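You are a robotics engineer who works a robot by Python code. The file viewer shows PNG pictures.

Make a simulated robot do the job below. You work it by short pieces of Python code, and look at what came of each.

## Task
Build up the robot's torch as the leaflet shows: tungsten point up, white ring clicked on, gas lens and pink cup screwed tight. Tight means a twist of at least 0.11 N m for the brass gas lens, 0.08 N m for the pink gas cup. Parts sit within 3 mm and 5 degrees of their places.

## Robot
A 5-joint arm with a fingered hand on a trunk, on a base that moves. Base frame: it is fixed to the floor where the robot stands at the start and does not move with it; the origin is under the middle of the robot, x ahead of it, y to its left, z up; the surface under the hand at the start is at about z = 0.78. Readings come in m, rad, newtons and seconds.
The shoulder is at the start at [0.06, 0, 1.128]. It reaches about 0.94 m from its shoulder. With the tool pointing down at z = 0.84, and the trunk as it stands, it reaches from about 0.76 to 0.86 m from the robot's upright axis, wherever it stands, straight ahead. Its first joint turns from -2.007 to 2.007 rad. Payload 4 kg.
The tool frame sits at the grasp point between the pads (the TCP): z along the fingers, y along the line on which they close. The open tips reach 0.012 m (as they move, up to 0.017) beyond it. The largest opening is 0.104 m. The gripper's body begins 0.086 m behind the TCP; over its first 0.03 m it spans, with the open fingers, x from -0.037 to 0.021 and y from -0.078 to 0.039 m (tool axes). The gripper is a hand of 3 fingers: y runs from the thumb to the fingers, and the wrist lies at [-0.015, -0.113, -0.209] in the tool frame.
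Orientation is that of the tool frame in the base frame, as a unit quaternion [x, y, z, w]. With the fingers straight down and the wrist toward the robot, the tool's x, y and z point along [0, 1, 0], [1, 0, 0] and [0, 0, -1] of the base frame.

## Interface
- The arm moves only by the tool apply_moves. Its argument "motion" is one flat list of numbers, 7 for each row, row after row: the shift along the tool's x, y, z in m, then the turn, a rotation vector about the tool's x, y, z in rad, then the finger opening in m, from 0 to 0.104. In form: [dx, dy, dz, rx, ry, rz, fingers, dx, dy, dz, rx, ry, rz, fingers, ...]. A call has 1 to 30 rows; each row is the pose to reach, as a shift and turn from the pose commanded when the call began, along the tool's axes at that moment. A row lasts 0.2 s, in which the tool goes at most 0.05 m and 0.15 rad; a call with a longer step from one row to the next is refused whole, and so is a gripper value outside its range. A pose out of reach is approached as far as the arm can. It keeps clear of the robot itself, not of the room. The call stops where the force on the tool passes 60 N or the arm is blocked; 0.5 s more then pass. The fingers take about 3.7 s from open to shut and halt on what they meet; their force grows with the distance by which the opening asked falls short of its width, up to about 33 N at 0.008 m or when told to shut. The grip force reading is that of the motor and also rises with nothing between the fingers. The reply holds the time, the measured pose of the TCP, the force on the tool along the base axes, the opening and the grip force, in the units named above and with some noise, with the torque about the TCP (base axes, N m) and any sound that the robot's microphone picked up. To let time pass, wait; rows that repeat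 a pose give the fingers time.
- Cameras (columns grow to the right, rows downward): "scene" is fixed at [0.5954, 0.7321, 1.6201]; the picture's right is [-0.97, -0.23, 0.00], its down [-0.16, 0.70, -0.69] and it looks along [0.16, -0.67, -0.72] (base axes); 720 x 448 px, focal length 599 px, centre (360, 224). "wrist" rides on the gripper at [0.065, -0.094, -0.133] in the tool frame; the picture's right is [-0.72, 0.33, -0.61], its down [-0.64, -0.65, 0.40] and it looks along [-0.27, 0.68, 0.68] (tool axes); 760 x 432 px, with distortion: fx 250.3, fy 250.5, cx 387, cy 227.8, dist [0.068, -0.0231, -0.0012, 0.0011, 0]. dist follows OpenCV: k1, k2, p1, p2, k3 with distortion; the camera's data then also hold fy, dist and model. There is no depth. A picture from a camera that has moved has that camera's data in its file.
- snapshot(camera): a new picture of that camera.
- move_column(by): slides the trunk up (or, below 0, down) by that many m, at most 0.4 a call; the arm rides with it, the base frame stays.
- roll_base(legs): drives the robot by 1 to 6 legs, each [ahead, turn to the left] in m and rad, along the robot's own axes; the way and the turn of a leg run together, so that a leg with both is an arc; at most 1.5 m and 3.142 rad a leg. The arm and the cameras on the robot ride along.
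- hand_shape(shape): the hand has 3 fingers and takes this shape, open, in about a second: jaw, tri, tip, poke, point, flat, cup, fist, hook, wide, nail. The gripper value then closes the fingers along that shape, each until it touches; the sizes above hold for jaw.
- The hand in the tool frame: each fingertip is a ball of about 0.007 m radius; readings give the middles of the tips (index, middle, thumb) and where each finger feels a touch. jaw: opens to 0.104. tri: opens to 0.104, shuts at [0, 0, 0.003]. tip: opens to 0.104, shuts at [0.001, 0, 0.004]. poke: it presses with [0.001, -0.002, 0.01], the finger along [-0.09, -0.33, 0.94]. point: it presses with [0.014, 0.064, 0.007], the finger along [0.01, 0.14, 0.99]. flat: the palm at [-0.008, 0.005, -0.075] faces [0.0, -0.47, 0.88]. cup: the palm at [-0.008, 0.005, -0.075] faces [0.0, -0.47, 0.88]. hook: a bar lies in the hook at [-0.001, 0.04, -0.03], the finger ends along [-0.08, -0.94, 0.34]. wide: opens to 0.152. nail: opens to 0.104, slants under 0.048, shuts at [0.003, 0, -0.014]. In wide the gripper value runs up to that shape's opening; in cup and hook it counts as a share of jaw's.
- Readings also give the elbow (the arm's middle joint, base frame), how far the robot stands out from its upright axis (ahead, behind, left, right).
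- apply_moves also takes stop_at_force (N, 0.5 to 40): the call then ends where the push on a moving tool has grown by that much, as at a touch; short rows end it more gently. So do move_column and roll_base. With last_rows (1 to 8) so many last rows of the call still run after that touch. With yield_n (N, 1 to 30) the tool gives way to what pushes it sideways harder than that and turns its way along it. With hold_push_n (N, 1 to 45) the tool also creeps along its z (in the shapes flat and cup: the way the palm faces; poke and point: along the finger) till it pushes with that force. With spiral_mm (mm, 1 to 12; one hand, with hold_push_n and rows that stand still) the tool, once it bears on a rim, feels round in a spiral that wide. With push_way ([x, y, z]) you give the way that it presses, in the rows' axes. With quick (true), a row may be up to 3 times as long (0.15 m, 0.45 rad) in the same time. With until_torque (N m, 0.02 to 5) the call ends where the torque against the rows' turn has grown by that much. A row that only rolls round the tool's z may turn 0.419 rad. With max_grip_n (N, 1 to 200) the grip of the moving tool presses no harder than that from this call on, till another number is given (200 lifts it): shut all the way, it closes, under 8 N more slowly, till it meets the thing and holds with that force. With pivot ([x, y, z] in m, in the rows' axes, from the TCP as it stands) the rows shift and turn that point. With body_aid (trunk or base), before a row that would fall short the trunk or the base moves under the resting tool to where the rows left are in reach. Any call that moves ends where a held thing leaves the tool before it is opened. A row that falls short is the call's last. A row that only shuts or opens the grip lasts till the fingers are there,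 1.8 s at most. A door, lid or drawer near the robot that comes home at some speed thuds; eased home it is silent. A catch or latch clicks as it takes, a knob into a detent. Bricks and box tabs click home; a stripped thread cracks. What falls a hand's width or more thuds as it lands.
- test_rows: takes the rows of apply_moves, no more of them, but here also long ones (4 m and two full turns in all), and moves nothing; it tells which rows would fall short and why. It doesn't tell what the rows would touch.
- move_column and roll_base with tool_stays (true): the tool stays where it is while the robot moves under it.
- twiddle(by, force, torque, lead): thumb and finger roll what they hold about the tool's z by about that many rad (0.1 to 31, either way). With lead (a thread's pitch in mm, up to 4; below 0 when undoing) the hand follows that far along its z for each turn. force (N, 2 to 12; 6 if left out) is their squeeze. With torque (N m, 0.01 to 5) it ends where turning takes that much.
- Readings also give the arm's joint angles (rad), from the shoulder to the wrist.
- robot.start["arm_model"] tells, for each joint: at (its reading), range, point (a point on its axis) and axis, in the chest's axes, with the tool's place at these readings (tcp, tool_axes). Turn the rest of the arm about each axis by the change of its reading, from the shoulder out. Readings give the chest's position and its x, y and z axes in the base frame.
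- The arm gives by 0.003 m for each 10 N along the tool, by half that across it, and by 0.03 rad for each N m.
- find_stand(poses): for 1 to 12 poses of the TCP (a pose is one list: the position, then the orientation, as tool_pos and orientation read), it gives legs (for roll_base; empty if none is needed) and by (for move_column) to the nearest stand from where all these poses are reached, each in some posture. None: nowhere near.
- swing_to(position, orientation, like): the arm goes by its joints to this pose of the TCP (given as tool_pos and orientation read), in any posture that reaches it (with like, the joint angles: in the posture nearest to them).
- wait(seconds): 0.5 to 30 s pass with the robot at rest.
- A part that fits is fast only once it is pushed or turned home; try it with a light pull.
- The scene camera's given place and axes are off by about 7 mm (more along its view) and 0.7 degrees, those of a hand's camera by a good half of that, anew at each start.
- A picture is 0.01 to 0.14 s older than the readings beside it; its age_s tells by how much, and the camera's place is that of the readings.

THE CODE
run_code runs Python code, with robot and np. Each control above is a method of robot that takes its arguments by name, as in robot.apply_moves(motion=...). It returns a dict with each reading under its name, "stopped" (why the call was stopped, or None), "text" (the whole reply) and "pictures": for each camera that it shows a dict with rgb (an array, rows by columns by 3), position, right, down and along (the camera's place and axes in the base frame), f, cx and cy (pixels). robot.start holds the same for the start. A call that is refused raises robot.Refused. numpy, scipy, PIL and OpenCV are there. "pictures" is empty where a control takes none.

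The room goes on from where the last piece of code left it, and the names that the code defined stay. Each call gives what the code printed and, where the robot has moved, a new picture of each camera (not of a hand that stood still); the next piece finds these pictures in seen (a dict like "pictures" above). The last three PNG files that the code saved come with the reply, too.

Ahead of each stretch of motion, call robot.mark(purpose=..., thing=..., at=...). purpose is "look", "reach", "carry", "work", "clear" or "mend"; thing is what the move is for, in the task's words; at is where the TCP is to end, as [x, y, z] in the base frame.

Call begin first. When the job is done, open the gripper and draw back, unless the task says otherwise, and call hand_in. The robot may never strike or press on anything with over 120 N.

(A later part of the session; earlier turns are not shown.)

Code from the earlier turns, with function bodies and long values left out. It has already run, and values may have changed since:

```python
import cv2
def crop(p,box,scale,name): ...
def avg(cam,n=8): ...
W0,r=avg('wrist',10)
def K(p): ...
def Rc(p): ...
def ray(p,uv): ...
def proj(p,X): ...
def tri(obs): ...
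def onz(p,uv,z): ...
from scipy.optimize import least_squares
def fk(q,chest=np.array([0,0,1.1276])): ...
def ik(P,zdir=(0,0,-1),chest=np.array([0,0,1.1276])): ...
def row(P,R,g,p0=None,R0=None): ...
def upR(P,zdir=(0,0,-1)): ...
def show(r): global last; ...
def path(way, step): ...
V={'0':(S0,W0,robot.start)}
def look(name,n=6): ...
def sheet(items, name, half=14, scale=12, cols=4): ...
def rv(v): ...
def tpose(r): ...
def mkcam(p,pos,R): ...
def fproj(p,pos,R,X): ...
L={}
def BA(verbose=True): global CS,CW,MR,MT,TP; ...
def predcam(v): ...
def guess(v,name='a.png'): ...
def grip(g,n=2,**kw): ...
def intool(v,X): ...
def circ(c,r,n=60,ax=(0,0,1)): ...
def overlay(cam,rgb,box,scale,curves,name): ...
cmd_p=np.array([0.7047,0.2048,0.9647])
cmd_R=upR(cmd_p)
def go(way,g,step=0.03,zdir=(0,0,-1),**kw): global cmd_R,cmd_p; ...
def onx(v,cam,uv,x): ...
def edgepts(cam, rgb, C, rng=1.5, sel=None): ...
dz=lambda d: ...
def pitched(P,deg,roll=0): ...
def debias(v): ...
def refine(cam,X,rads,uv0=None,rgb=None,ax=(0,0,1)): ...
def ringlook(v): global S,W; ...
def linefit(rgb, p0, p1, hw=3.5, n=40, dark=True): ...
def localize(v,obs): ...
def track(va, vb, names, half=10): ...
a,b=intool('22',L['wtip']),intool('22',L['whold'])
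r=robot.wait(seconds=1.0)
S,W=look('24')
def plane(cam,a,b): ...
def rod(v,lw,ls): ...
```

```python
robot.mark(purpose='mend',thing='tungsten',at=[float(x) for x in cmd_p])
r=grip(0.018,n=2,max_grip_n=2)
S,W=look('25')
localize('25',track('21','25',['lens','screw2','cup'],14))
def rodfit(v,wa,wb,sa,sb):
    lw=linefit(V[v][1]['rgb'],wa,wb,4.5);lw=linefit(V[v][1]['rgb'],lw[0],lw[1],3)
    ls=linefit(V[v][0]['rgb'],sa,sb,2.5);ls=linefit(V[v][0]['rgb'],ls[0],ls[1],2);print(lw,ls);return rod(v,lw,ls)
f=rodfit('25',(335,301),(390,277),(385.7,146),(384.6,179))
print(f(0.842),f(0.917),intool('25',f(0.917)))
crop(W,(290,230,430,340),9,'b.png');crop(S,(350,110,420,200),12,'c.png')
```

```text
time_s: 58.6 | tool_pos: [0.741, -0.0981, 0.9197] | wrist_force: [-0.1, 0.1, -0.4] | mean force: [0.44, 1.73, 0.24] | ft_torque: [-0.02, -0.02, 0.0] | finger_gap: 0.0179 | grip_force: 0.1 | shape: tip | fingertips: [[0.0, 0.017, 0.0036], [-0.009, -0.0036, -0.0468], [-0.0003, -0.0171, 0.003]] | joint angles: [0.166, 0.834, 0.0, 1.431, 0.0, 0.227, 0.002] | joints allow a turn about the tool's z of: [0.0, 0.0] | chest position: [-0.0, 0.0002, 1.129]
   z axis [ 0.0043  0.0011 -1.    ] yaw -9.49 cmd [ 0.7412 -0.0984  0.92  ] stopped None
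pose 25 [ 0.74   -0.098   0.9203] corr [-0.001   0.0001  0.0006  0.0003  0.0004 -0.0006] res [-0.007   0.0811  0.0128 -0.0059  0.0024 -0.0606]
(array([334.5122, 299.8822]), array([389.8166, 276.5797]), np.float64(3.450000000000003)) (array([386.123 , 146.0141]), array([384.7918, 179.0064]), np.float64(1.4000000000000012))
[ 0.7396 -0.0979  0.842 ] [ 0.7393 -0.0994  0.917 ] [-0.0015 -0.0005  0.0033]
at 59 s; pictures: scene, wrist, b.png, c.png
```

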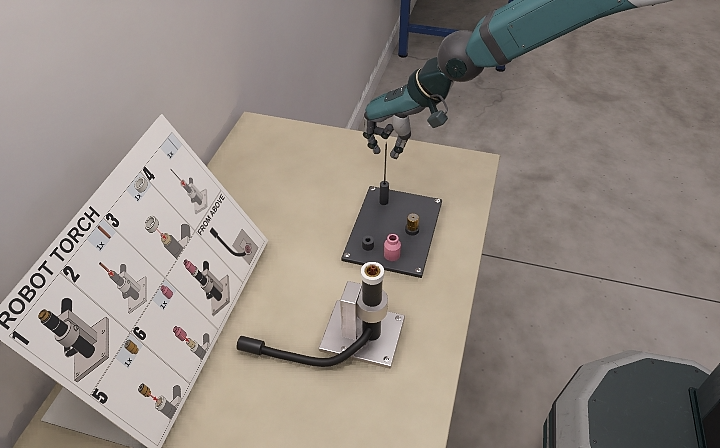

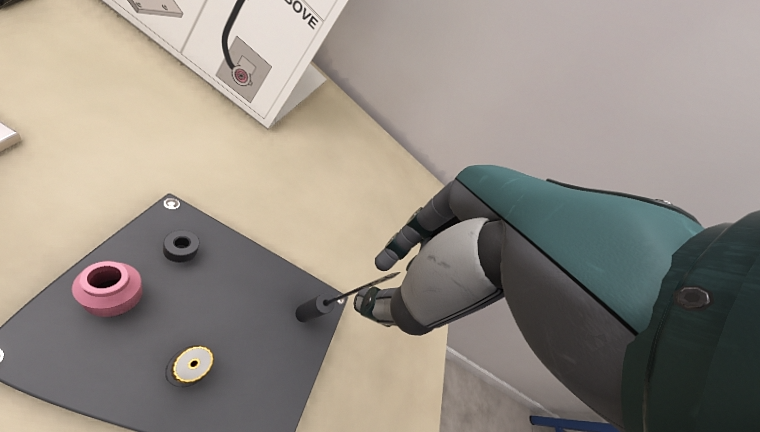

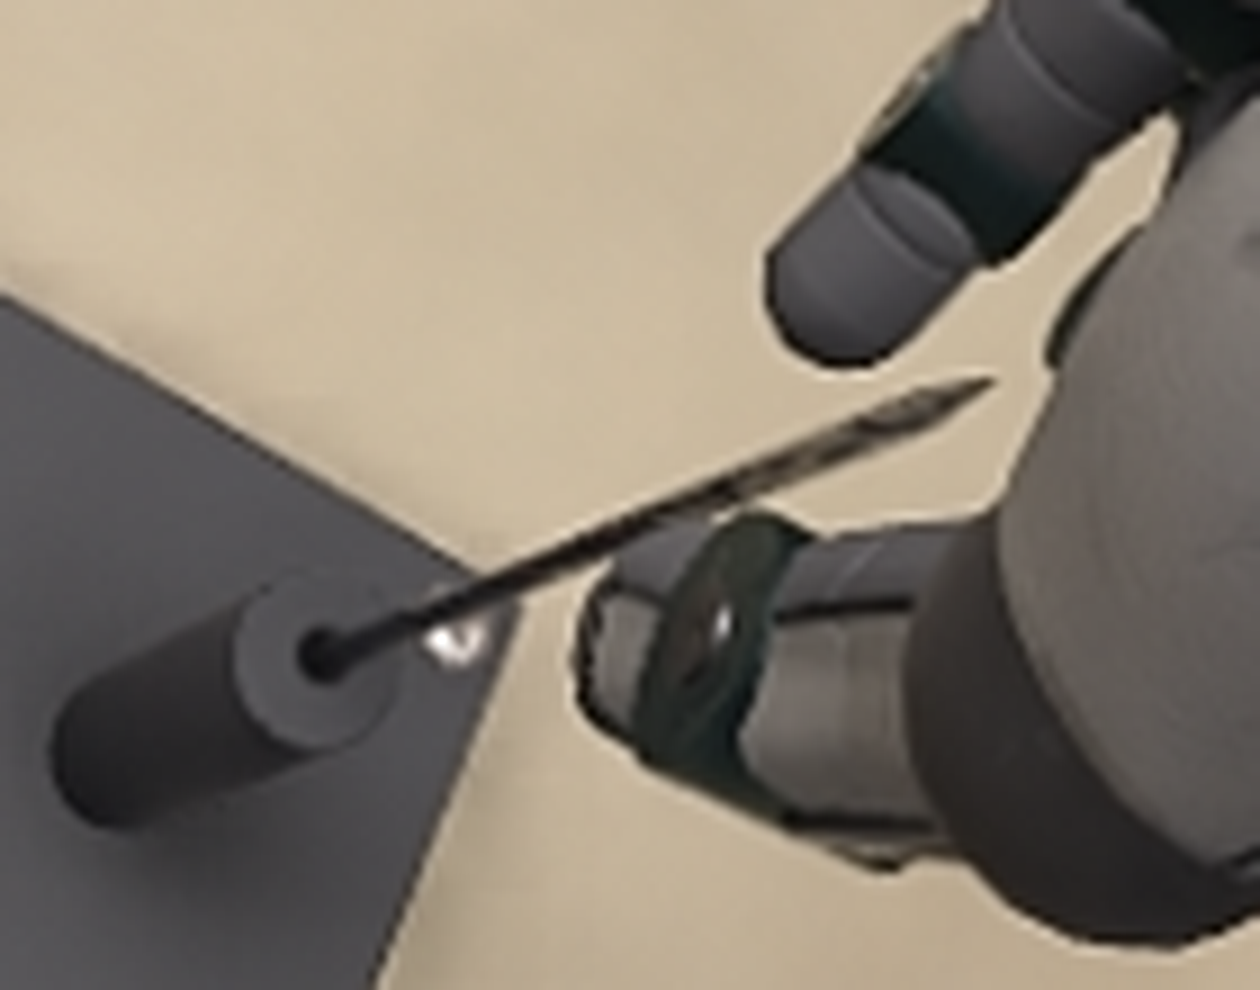

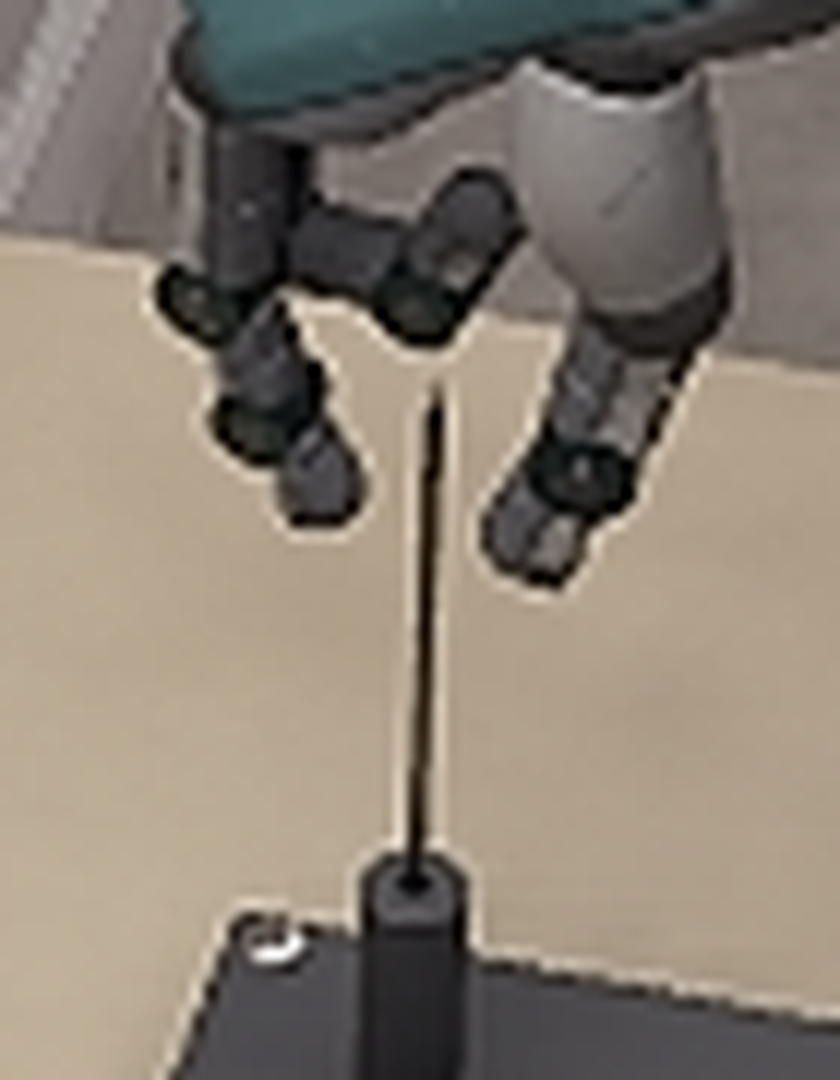

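```python
P=cmd_p+cmd_R@[-0.0025,0.0002,0]
robot.mark(purpose='mend',thing='tungsten',at=[float(x) for x in P])
r=go(P,0.018,step=0.002)
S,W=look('26')
localize('26',track('21','26',['lens','screw2','cup'],14))
x=intool('26',f(0.917));print('rod in tool',x)
if 0.0004<x[0]<0.0015:
    r=grip(0.0,n=2,max_grip_n=2)
    S,W=look('27')
    localize('27',track('21','27',['lens','screw2','cup'],14))
    f2=rodfit('27',(332,298.5),(355,289),(385.7,158),(384.8,179));print(f2(0.842),f2(0.917),intool('27',f2(0.917)))
crop(W,(290,230,430,340),9,'b.png');crop(S,(350,110,420,200),12,'c.png')
```

```text
time_s: 59.4 | tool_pos: [0.7396, -0.1012, 0.9219] | wrist_force: [0.0, 0.5, 0.3] | ft_torque: [0.01, -0.01, -0.02] | finger_gap: 0.0179 | grip_force: 0.1 | shape: tip | fingertips: [[0.0, 0.0164, 0.0042], [-0.009, -0.0036, -0.0468], [-0.0003, -0.0171, 0.003]] | joint angles: [0.169, 0.834, 0.0, 1.433, 0.0, 0.227, -0.002] | joints allow a turn about the tool's z of: [0.0, 0.0] | chest position: [-0.0, 0.0003, 1.129]
   z axis [ 0.0026 -0.0031 -1.    ] yaw -9.65 cmd [ 0.741  -0.1009  0.92  ] stopped None
pose 26 [ 0.7395 -0.1001  0.9208] corr [-0.0001  0.0011 -0.0011  0.0004  0.0002  0.0013] res [-0.0262 -0.0523 -0.0957  0.0019  0.0552  0.0462]
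rod in tool [ 0.0007 -0.0003  0.0038]
time_s: 60.7 | tool_pos: [0.7396, -0.1014, 0.9219] | wrist_force: [0.7, -1.7, -0.1] | mean force: [-0.04, -0.08, 0.11] | ft_torque: [0.0, 0.02, -0.01] | finger_gap: 0.0 | grip_force: 2.2 | shape: tip | fingertips: [[0.0008, 0.0063, 0.0037], [-0.0089, -0.0034, -0.0502], [0.0007, -0.008, 0.0035]] | touch: [[0.0008, 0.0011, 0.005], -, [0.0005, -0.0021, 0.0032]] | joint angles: [0.169, 0.834, 0.0, 1.433, 0.0, 0.227, -0.002] | joints allow a turn about the tool's z of: [0.0, 0.0] | chest position: [-0.0, 0.0003, 1.129]
   z axis [ 0.0026 -0.0031 -1.    ] yaw -9.65 cmd [ 0.741  -0.1009  0.92  ] stopped None
pose 27 [ 0.7393 -0.1004  0.9207] corr [-0.0003  0.001  -0.0012  0.0003  0.0005  0.001 ] res [-0.0351 -0.0323 -0.0959  0.0195  0.0638  0.0193]
(array([331.9141, 298.2897]), array([354.6706, 288.2036]), np.float64(3.1000000000000023)) (array([385.7299, 158.0013]), array([385.092 , 179.0125]), np.float64(1.3000000000000012))
[ 0.7389 -0.0978  0.842 ] [ 0.7392 -0.0992  0.917 ] [ 0.0012 -0.0004  0.0037]
at 61 s; pictures: scene, wrist, b.png, c.png
```

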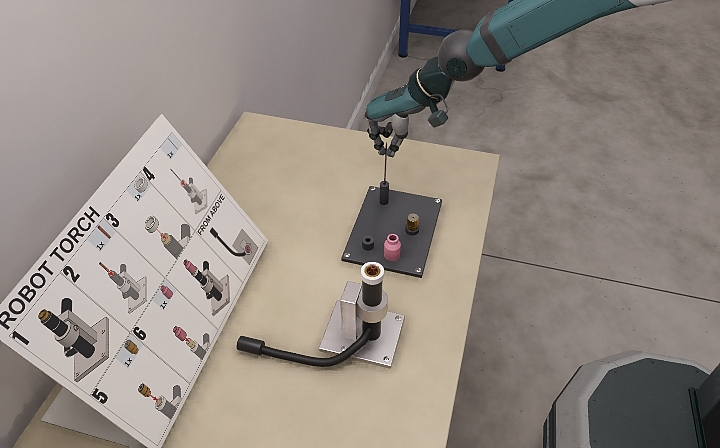

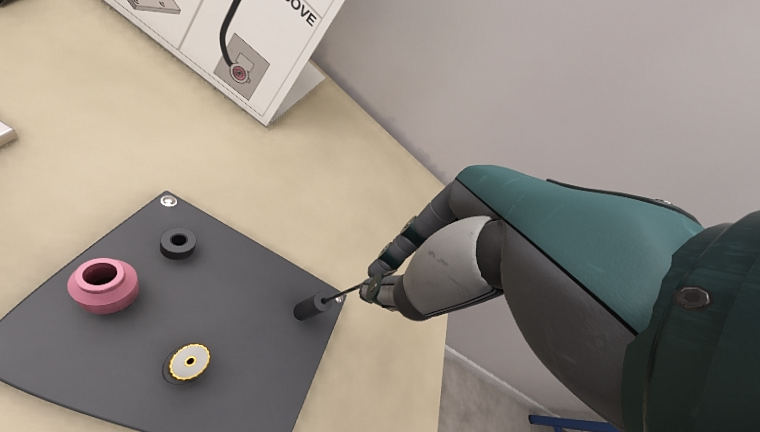

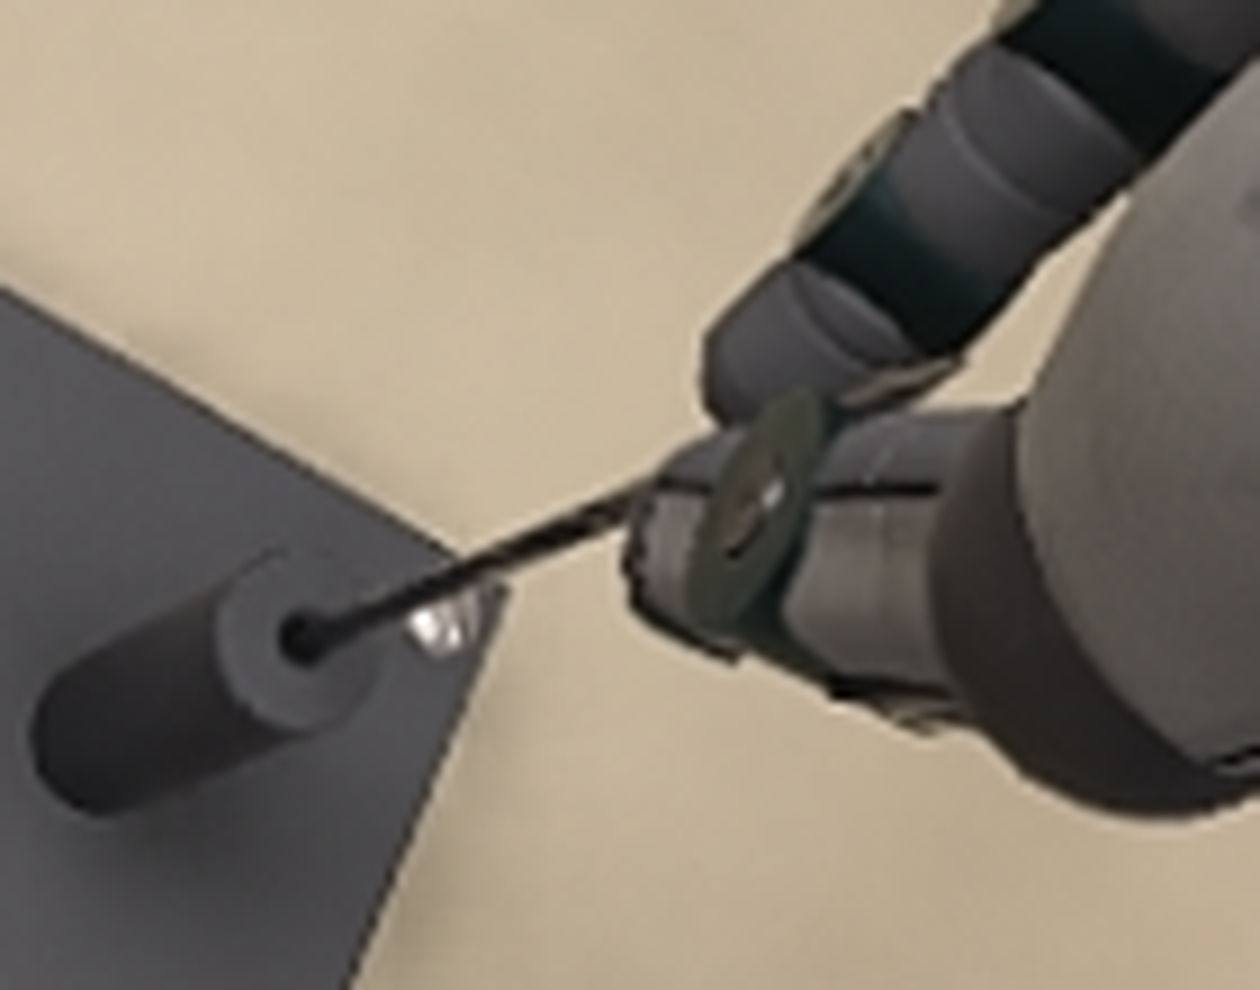

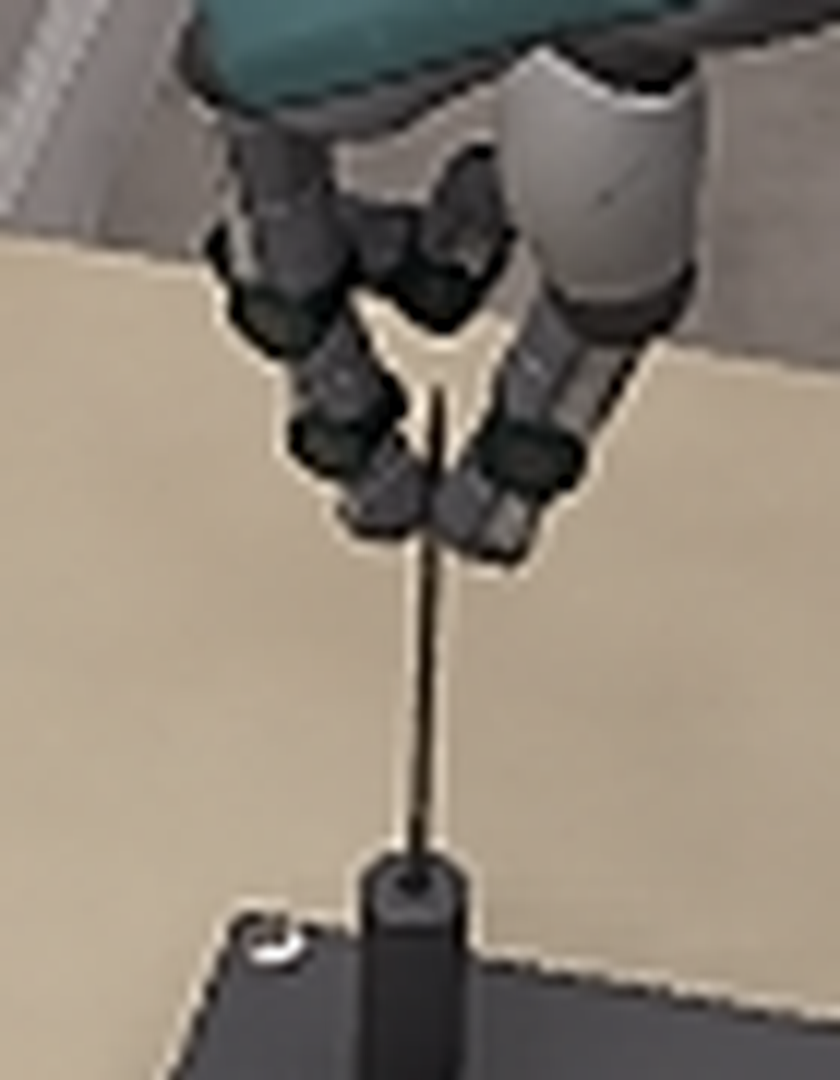

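```python
robot.mark(purpose='carry',thing='tungsten',at=[0.702,0.2055,0.982])
r=go(cmd_p+[0.0002,0.0018,0.025],0.0,step=0.005)
S,W=look('28');print(linefit(W['rgb'],(343,293.5),(355,288.2),3))
crop(W,(330,250,420,310),10,'a.png')
r=robot.wait(seconds=2);show(r)
S,W=look('29');print(linefit(W['rgb'],(343,293.5),(355,288.2),3))
crop(W,(330,250,420,310),10,'b.png');crop(S,(350,100,420,200),12,'c.png')
```

```text
time_s: 62.4 | tool_pos: [0.7407, -0.0998, 0.9454] | wrist_force: [-0.6, 0.1, -1.4] | ft_torque: [0.03, 0.03, 0.0] | finger_gap: 0.0 | grip_force: 2.1 | shape: tip | fingertips: [[0.0008, 0.0063, 0.0037], [-0.0082, -0.0039, -0.0509], [0.0007, -0.008, 0.0035]] | touch: [[0.0007, 0.0013, 0.0047], -, [0.0014, -0.0023, 0.0038]] | joint angles: [0.168, 0.794, 0.0, 1.426, 0.0, 0.272, 0.0] | joints allow a turn about the tool's z of: [0.0, 0.0] | chest position: [-0.0001, 0.0002, 1.129]
   z axis [ 0.0028 -0.0002 -1.    ] yaw -9.66 cmd [ 0.7412 -0.0991  0.945 ] stopped None
(array([343.3685, 294.3344]), array([355.2849, 288.845 ]), np.float64(3.400000000000003))
time_s: 64.4 | tool_pos: [0.7406, -0.0997, 0.9452] | wrist_force: [-0.2, -0.1, -0.2] | mean force: [-0.07, 0.14, -0.17] | ft_torque: [-0.03, 0.01, 0.0] | finger_gap: 0.0 | grip_force: 1.8 | shape: tip | fingertips: [[0.0008, 0.0063, 0.0037], [-0.0082, -0.0039, -0.0509], [0.0007, -0.008, 0.0035]] | touch: [[0.0008, 0.0016, 0.003], -, [0.0014, -0.0014, 0.0039]] | joint angles: [0.168, 0.794, 0.0, 1.426, 0.0, 0.274, 0.0] | chest position: [-0.0, 0.0002, 1.129]
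   z axis [ 0.0028 -0.0002 -1.    ] yaw -9.66 cmd [ 0.7412 -0.0991  0.945 ] stopped None
(array([343.286 , 294.1476]), array([355.1382, 288.5128]), np.float64(3.500000000000003))
at 64 s; pictures: scene, wrist, a.png, b.png, c.png
```

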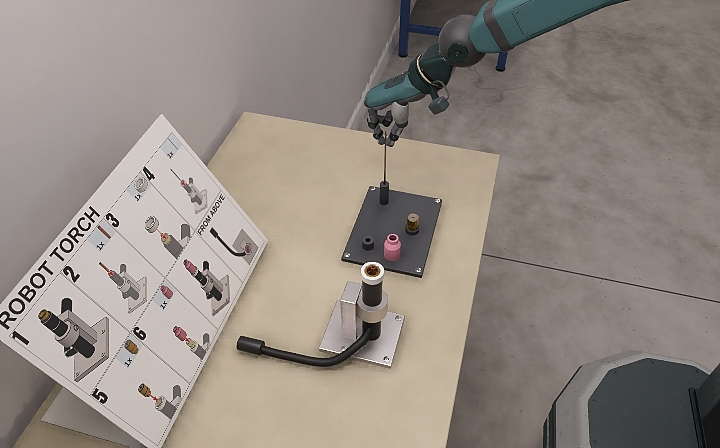

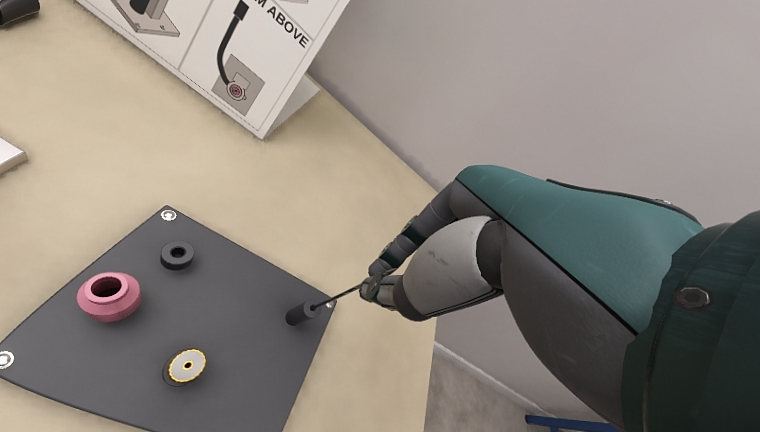

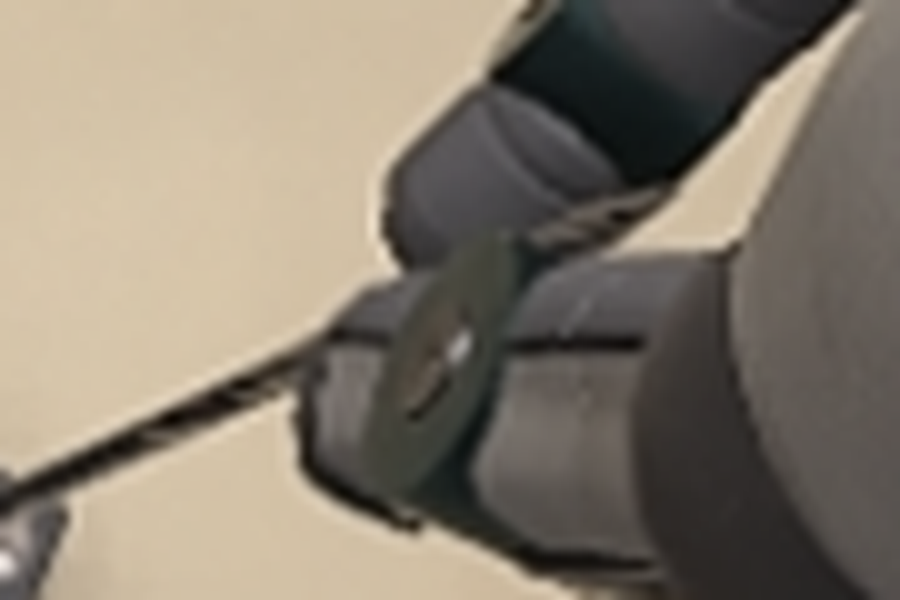

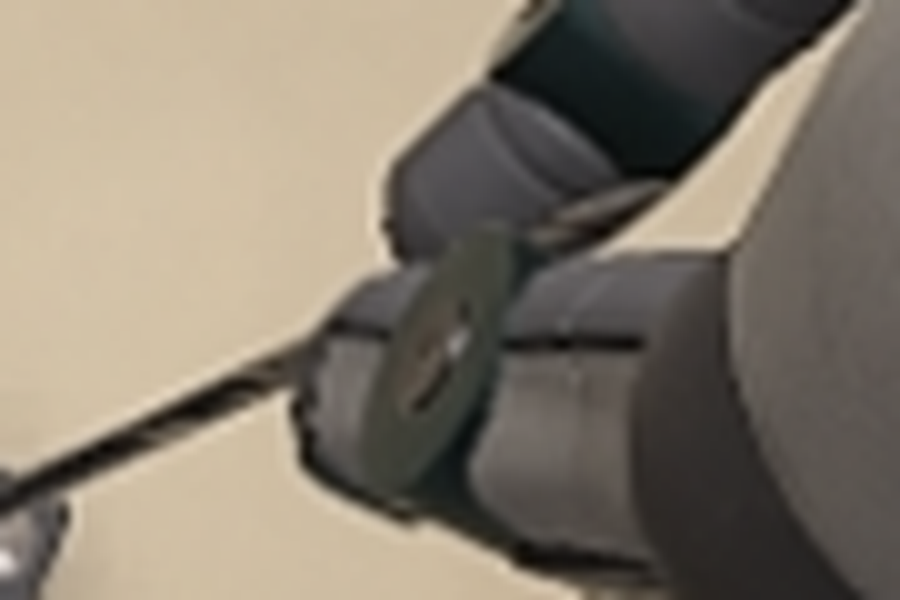

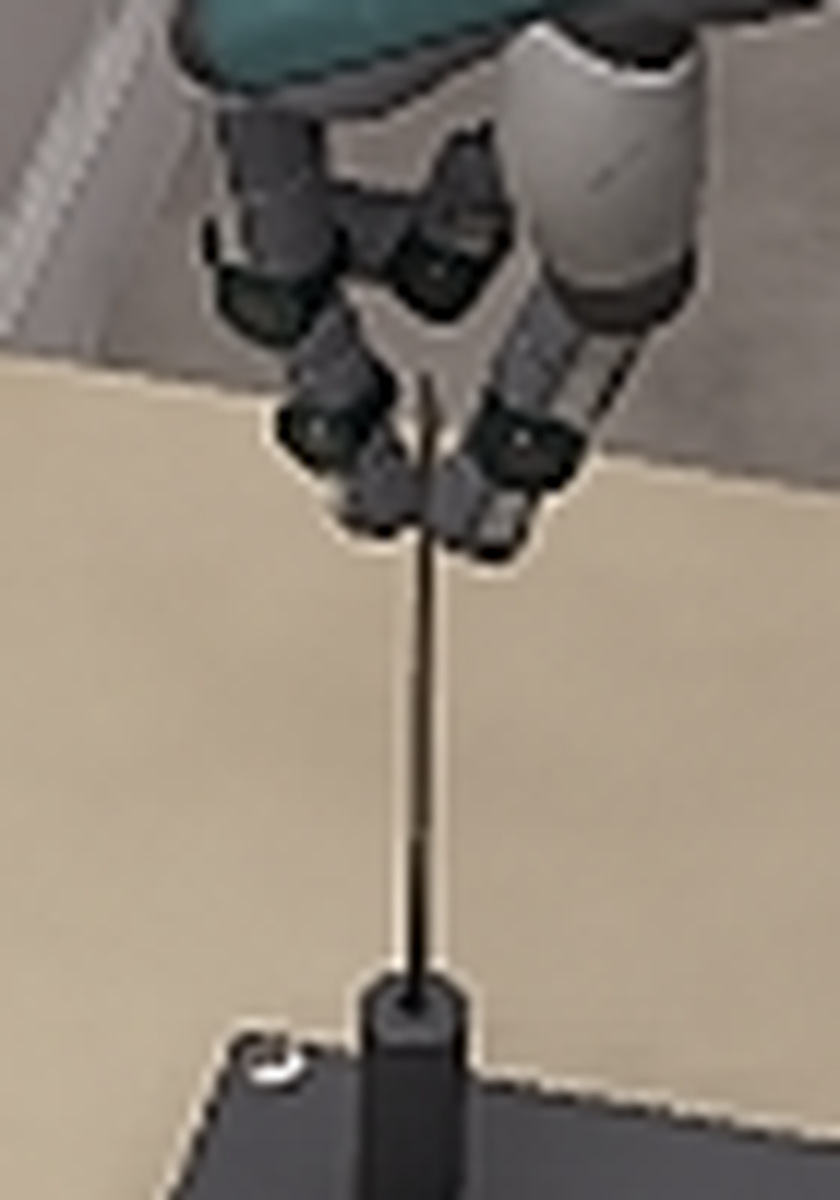

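```python
def patchshift(va,vb,uv,half=6):
    A=cv2.cvtColor(V[va][1]['rgb'],cv2.COLOR_RGB2GRAY);B=cv2.cvtColor(V[vb][1]['rgb'],cv2.COLOR_RGB2GRAY)
    a=np.float32(uv).reshape(-1,2)-.5
    b,st,_=cv2.calcOpticalFlowPyrLK(A,B,a,None,winSize=(2*half+1,)*2,maxLevel=0,criteria=(3,60,0.003));return (b-a).ravel()
r=robot.wait(seconds=3);show(r)
S,W=look('30');print(linefit(W['rgb'],(343,293.5),(355,288.2),3))
U=[(369.5,269),(362,296),(394,270.5)]
for a,b in(('27','28'),('28','29'),('29','30')):print(patchshift(a,b,U))
crop(W,(330,250,420,310),10,'b.png')
```

```text
time_s: 67.4 | tool_pos: [0.7406, -0.0997, 0.9452] | wrist_force: [-0.2, 0.6, 0.6] | mean force: [-0.16, -0.16, -0.26] | ft_torque: [-0.01, -0.04, -0.03] | finger_gap: 0.0 | grip_force: 1.8 | shape: tip | fingertips: [[0.0008, 0.0063, 0.0037], [-0.0082, -0.0039, -0.0509], [0.0007, -0.008, 0.0035]] | touch: [[0.0004, 0.0021, 0.0043], -, [0.0017, -0.0006, 0.0037]] | joint angles: [0.168, 0.794, 0.0, 1.426, 0.0, 0.274, 0.0] | chest position: [-0.0, 0.0002, 1.129]
   z axis [ 0.0028 -0.0002 -1.    ] yaw -9.66 cmd [ 0.7412 -0.0991  0.945 ] stopped None
(array([343.289 , 294.1542]), array([355.1294, 288.493 ]), np.float64(3.500000000000003))
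[ 0.6495  0.033   0.362  -0.1546 -0.0156 -0.3925]
[ 0.0827 -0.1726 -0.1707 -0.7147 -0.041  -0.3618]
[-0.0474 -0.0301 -0.0283  0.0303  0.0924 -0.0416]
at 67 s; pictures: scene, wrist, b.png
```

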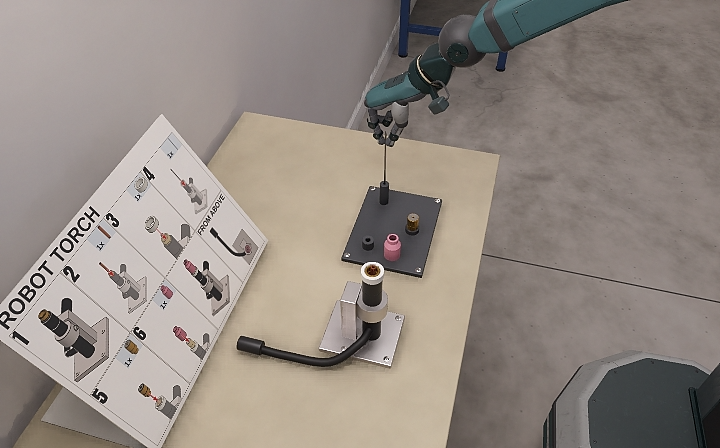

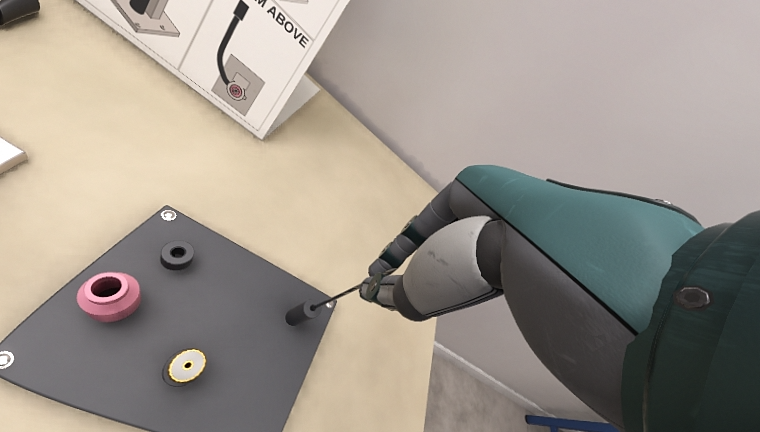

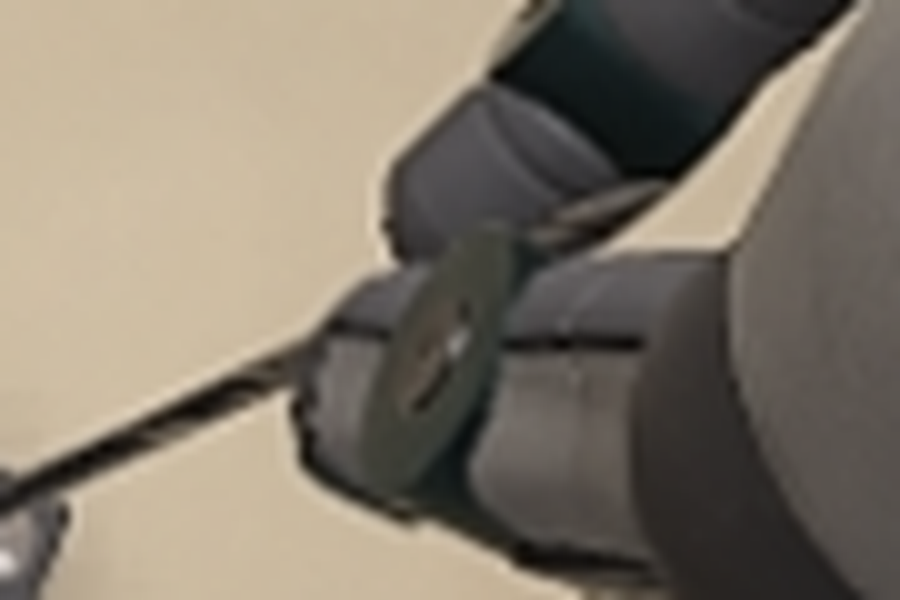

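```python
r=go([[cmd_p[0],cmd_p[1],1.02],[0.728,0.02,1.112],[0.7030,0.2050,1.115],[0.7030,0.2050,1.097]],0.0,step=0.018)
r=robot.wait(seconds=0.7);show(r)
S,W=look('31')
G=guess('31');print(G)
crop(W,(275,255,405,340),10,'b.png');crop(S,(345,180,405,290),12,'c.png')
```

```text
time_s: 73.6 | tool_pos: [0.7011, 0.2055, 1.097] | wrist_force: [0.7, 0.1, 0.0] | ft_torque: [-0.03, -0.01, 0.02] | finger_gap: 0.0007 | grip_force: 1.9 | shape: tip | fingertips: [[0.0008, 0.0063, 0.0037], [-0.0082, -0.0039, -0.0509], [0.0009, -0.0079, 0.003]] | touch: [[0.0008, 0.001, 0.0041], -, [0.0017, -0.002, 0.0031]] | joint angles: [-0.288, 0.572, 0.0, 1.349, 0.0, 0.578, -0.002] | joints allow a turn about the tool's z of: [0.0, 0.0] | chest position: [-0.0, 0.0003, 1.129]
   z axis [-0.0012 -0.0016 -1.    ] yaw 16.58 cmd [0.703 0.205 1.097] stopped None
time_s: 74.3 | tool_pos: [0.7011, 0.2056, 1.0974] | wrist_force: [0.3, -0.8, -0.9] | mean force: [0.14, -0.06, -0.26] | ft_torque: [0.02, -0.03, 0.02] | finger_gap: 0.0007 | grip_force: 1.6 | shape: tip | fingertips: [[0.0008, 0.0063, 0.0037], [-0.0082, -0.0039, -0.0509], [0.0009, -0.0079, 0.003]] | touch: [[0.0014, 0.0001, 0.0048], -, [0.0013, -0.0025, 0.0036]] | joint angles: [-0.288, 0.572, 0.0, 1.349, 0.0, 0.576, -0.002] | chest position: [-0.0, 0.0004, 1.129]
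   z axis [-0.0012 -0.0016 -1.    ] yaw 16.58 cmd [0.703 0.205 1.097] stopped None
{'L1': array([524.3488, 240.2588]), 'collet': array([368.2053, 401.5806]), 'pA': array([218.9134, 327.7873]), 'pB': array([251.8312, 375.4944]), 'pC': array([294.5289, 338.2071]), 'screw2': array([353.7813, 368.6461]), 'torch': array([300.6114, 314.3285]), 'col2': array([369.409 , 404.4471]), 'ctop': array([302.7493, 313.1036])}
at 74 s; pictures: scene, wrist, a.png, b.png, c.png
```

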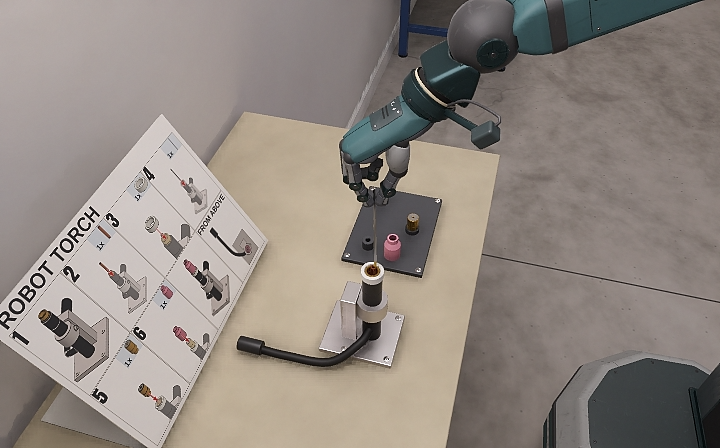

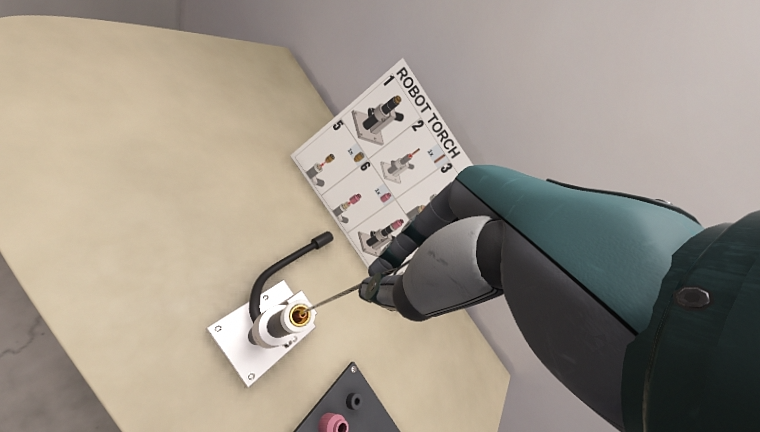

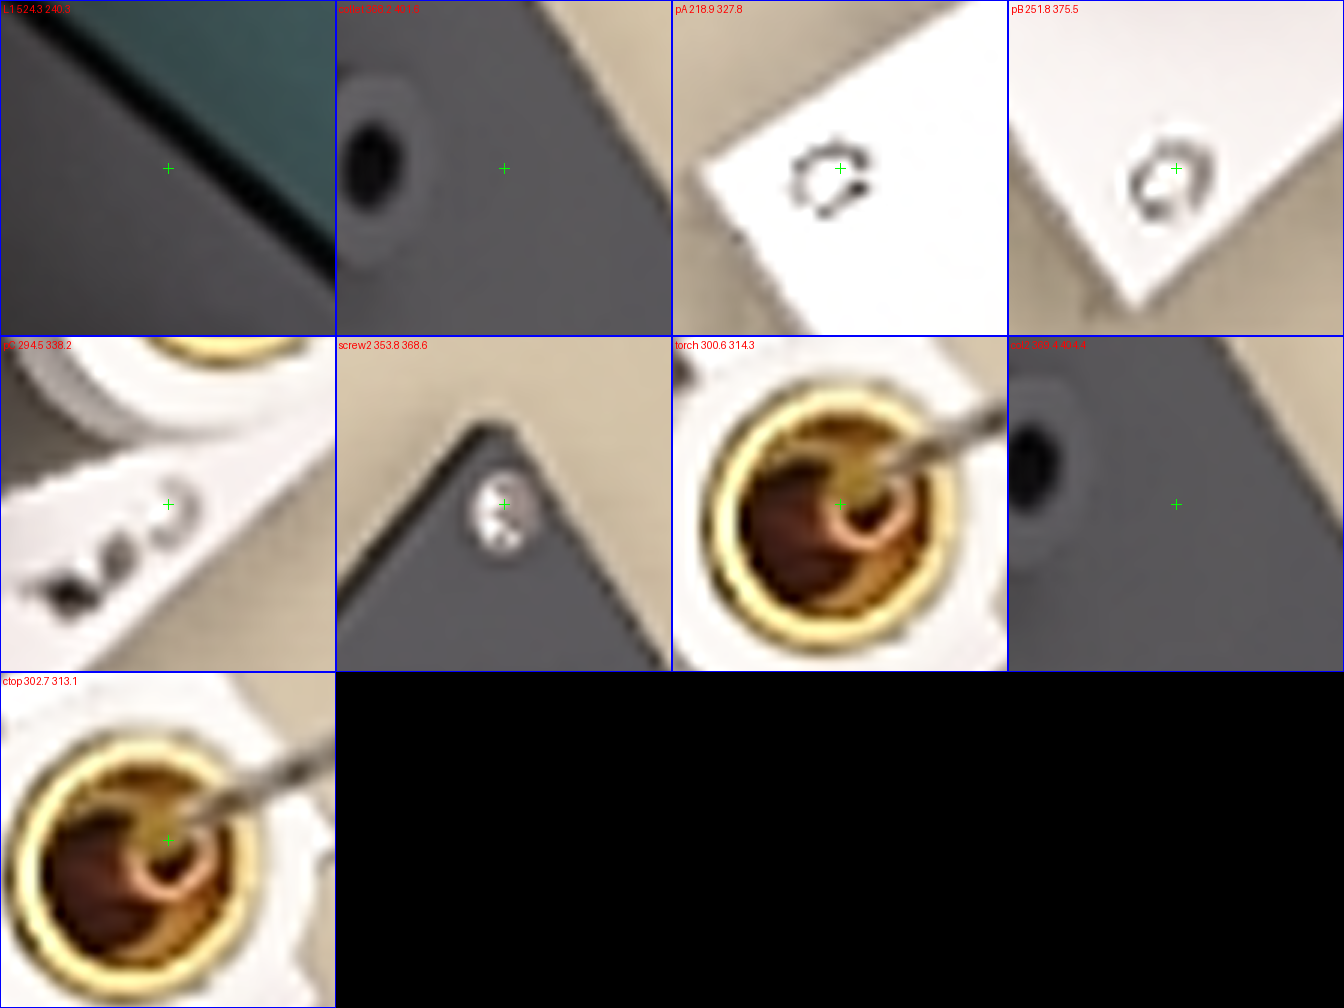

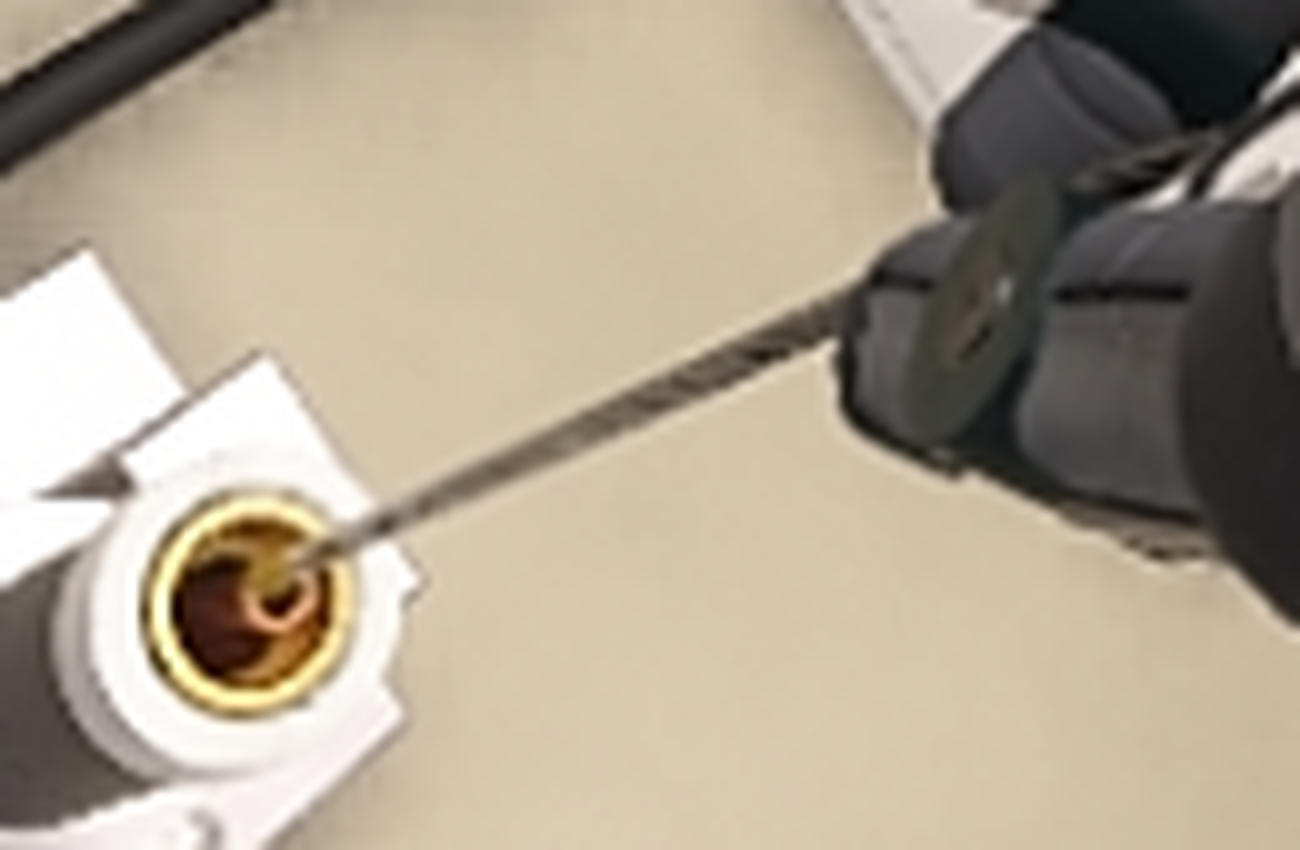

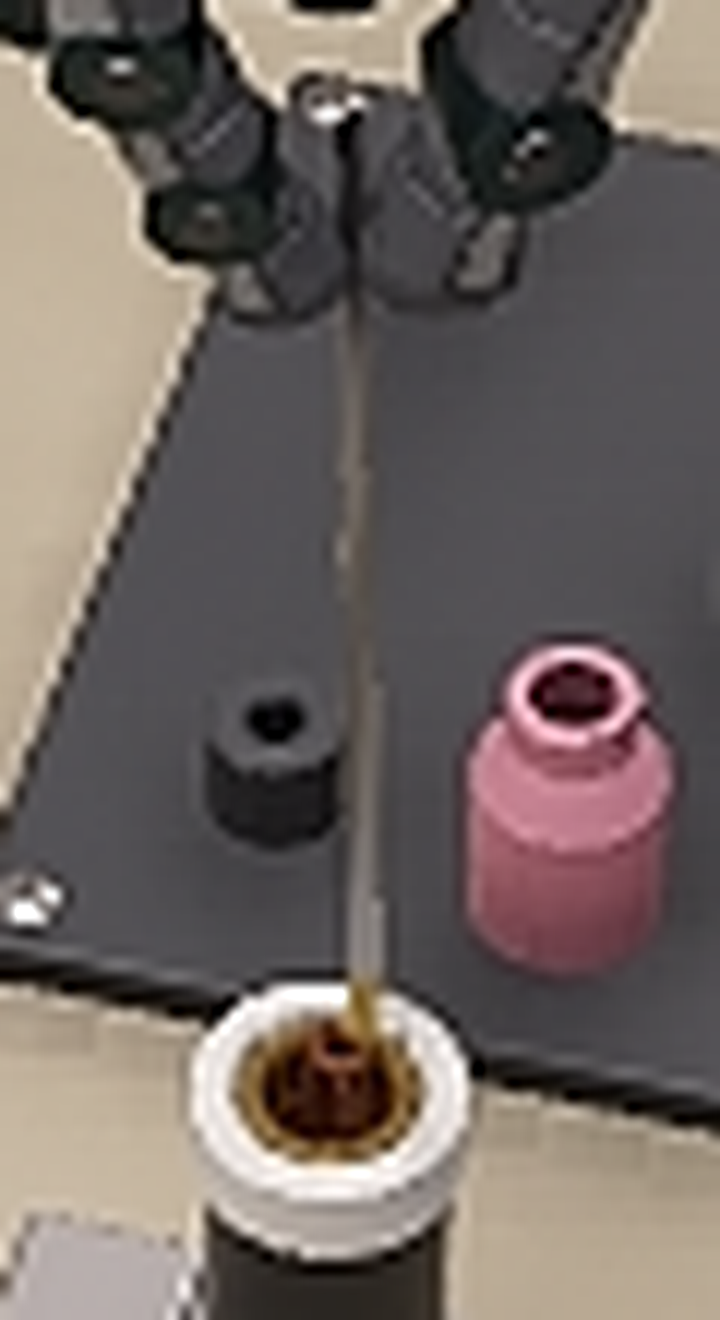

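```python
BG=V['30'][0]['rgb'].astype(float)
def sceneline(v,sa,sb,hw=3):
    D=V[v][0]['rgb'].astype(float);g=np.median(D[200:265,380:384].reshape(-1,3)/BG[200:265,380:384].reshape(-1,3),0)
    D=(D-BG*g)@[0.5,0.4,0.1];ys=np.arange(int(sa[1]),int(sb[1]));xs=[];ws=[]
    for y in ys:
        x0=np.interp(y,[sa[1],sb[1]],[sa[0],sb[0]]);x=np.arange(int(round(x0))-hw,int(round(x0))+hw)
        d=D[y,x];d=np.maximum(d-0.15*d.max(),0);xs.append((d@(x+.5))/max(d.sum(),1e-6));ws.append(min(d.sum(),40)/40)
    xs=np.array(xs);ws=np.array(ws);ys=ys+.5
    k=least_squares(lambda k:ws*(k[0]+k[1]*(ys-ys[-1])-xs),[sb[0],0],loss='soft_l1',f_scale=0.2).x
    return (k[0]+k[1]*(ys[0]-ys[-1]),ys[0]),(k[0],ys[-1])
c=predcam('31')
tu=refine(c,L['torch'],[0.008,0.0105],(300,315.2));print(tu)
localize('31',dict(pA=(218.1,328.7),pB=(251.4,376.5),screw2=(353.7,369.3),torch=tu))
print('ctop px',proj(CW['31'],L['ctop']),proj(CS,L['ctop']))
lw=linefit(W['rgb'],(318,305),(355,288.3),3.5);ls=sceneline('31',(374.5,208),(375.5,260));print(lw,ls)
f=rod('31',lw,ls);print(f(0.968)-L['ctop'],f(1.093)-L['ctop'],intool('31',f(1.093)),intool('31',f(0.968)))
cv=[circ(L['ctop'],0.0016),circ(L['ctop'],0.0035),circ(L['torch'],0.008),np.array([f(z) for z in np.arange(0.968,1.02,0.002)])]
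overlay(CW['31'],W['rgb'],(285,295,330,330),26,cv,'b.png');overlay(CS,S['rgb'],(358,245,388,285),26,cv,'c.png');overlay(CS,V['30'][0]['rgb'],(358,245,388,285),26,cv[:3],'a.png')
```

```text
(np.float64(300.34532891056415), np.float64(315.1967350124836))
pose 31 [0.7019 0.206  1.0969] corr [ 0.0008  0.0004 -0.0005  0.0002 -0.0013 -0.001 ] res [ 0.1518 -0.0325 -0.0496  0.0044 -0.0457  0.0217 -0.0529 -0.009 ]
ctop px [[302.4398 313.972 ]] [[373.1789 267.1948]]
(array([318.0878, 305.1945]), array([354.953 , 288.1958]), np.float64(3.700000000000003)) ((np.float64(374.0583142071568), np.float64(208.5)), (np.float64(375.57709632409797), np.float64(259.5)))
[-0.0042  0.0028  0.0061] [0.     0.0013 0.1311] [0.001  0.0001 0.0039] [ 0.0039 -0.0035  0.1289]
at 74 s; pictures: b.png, c.png, a.png
```

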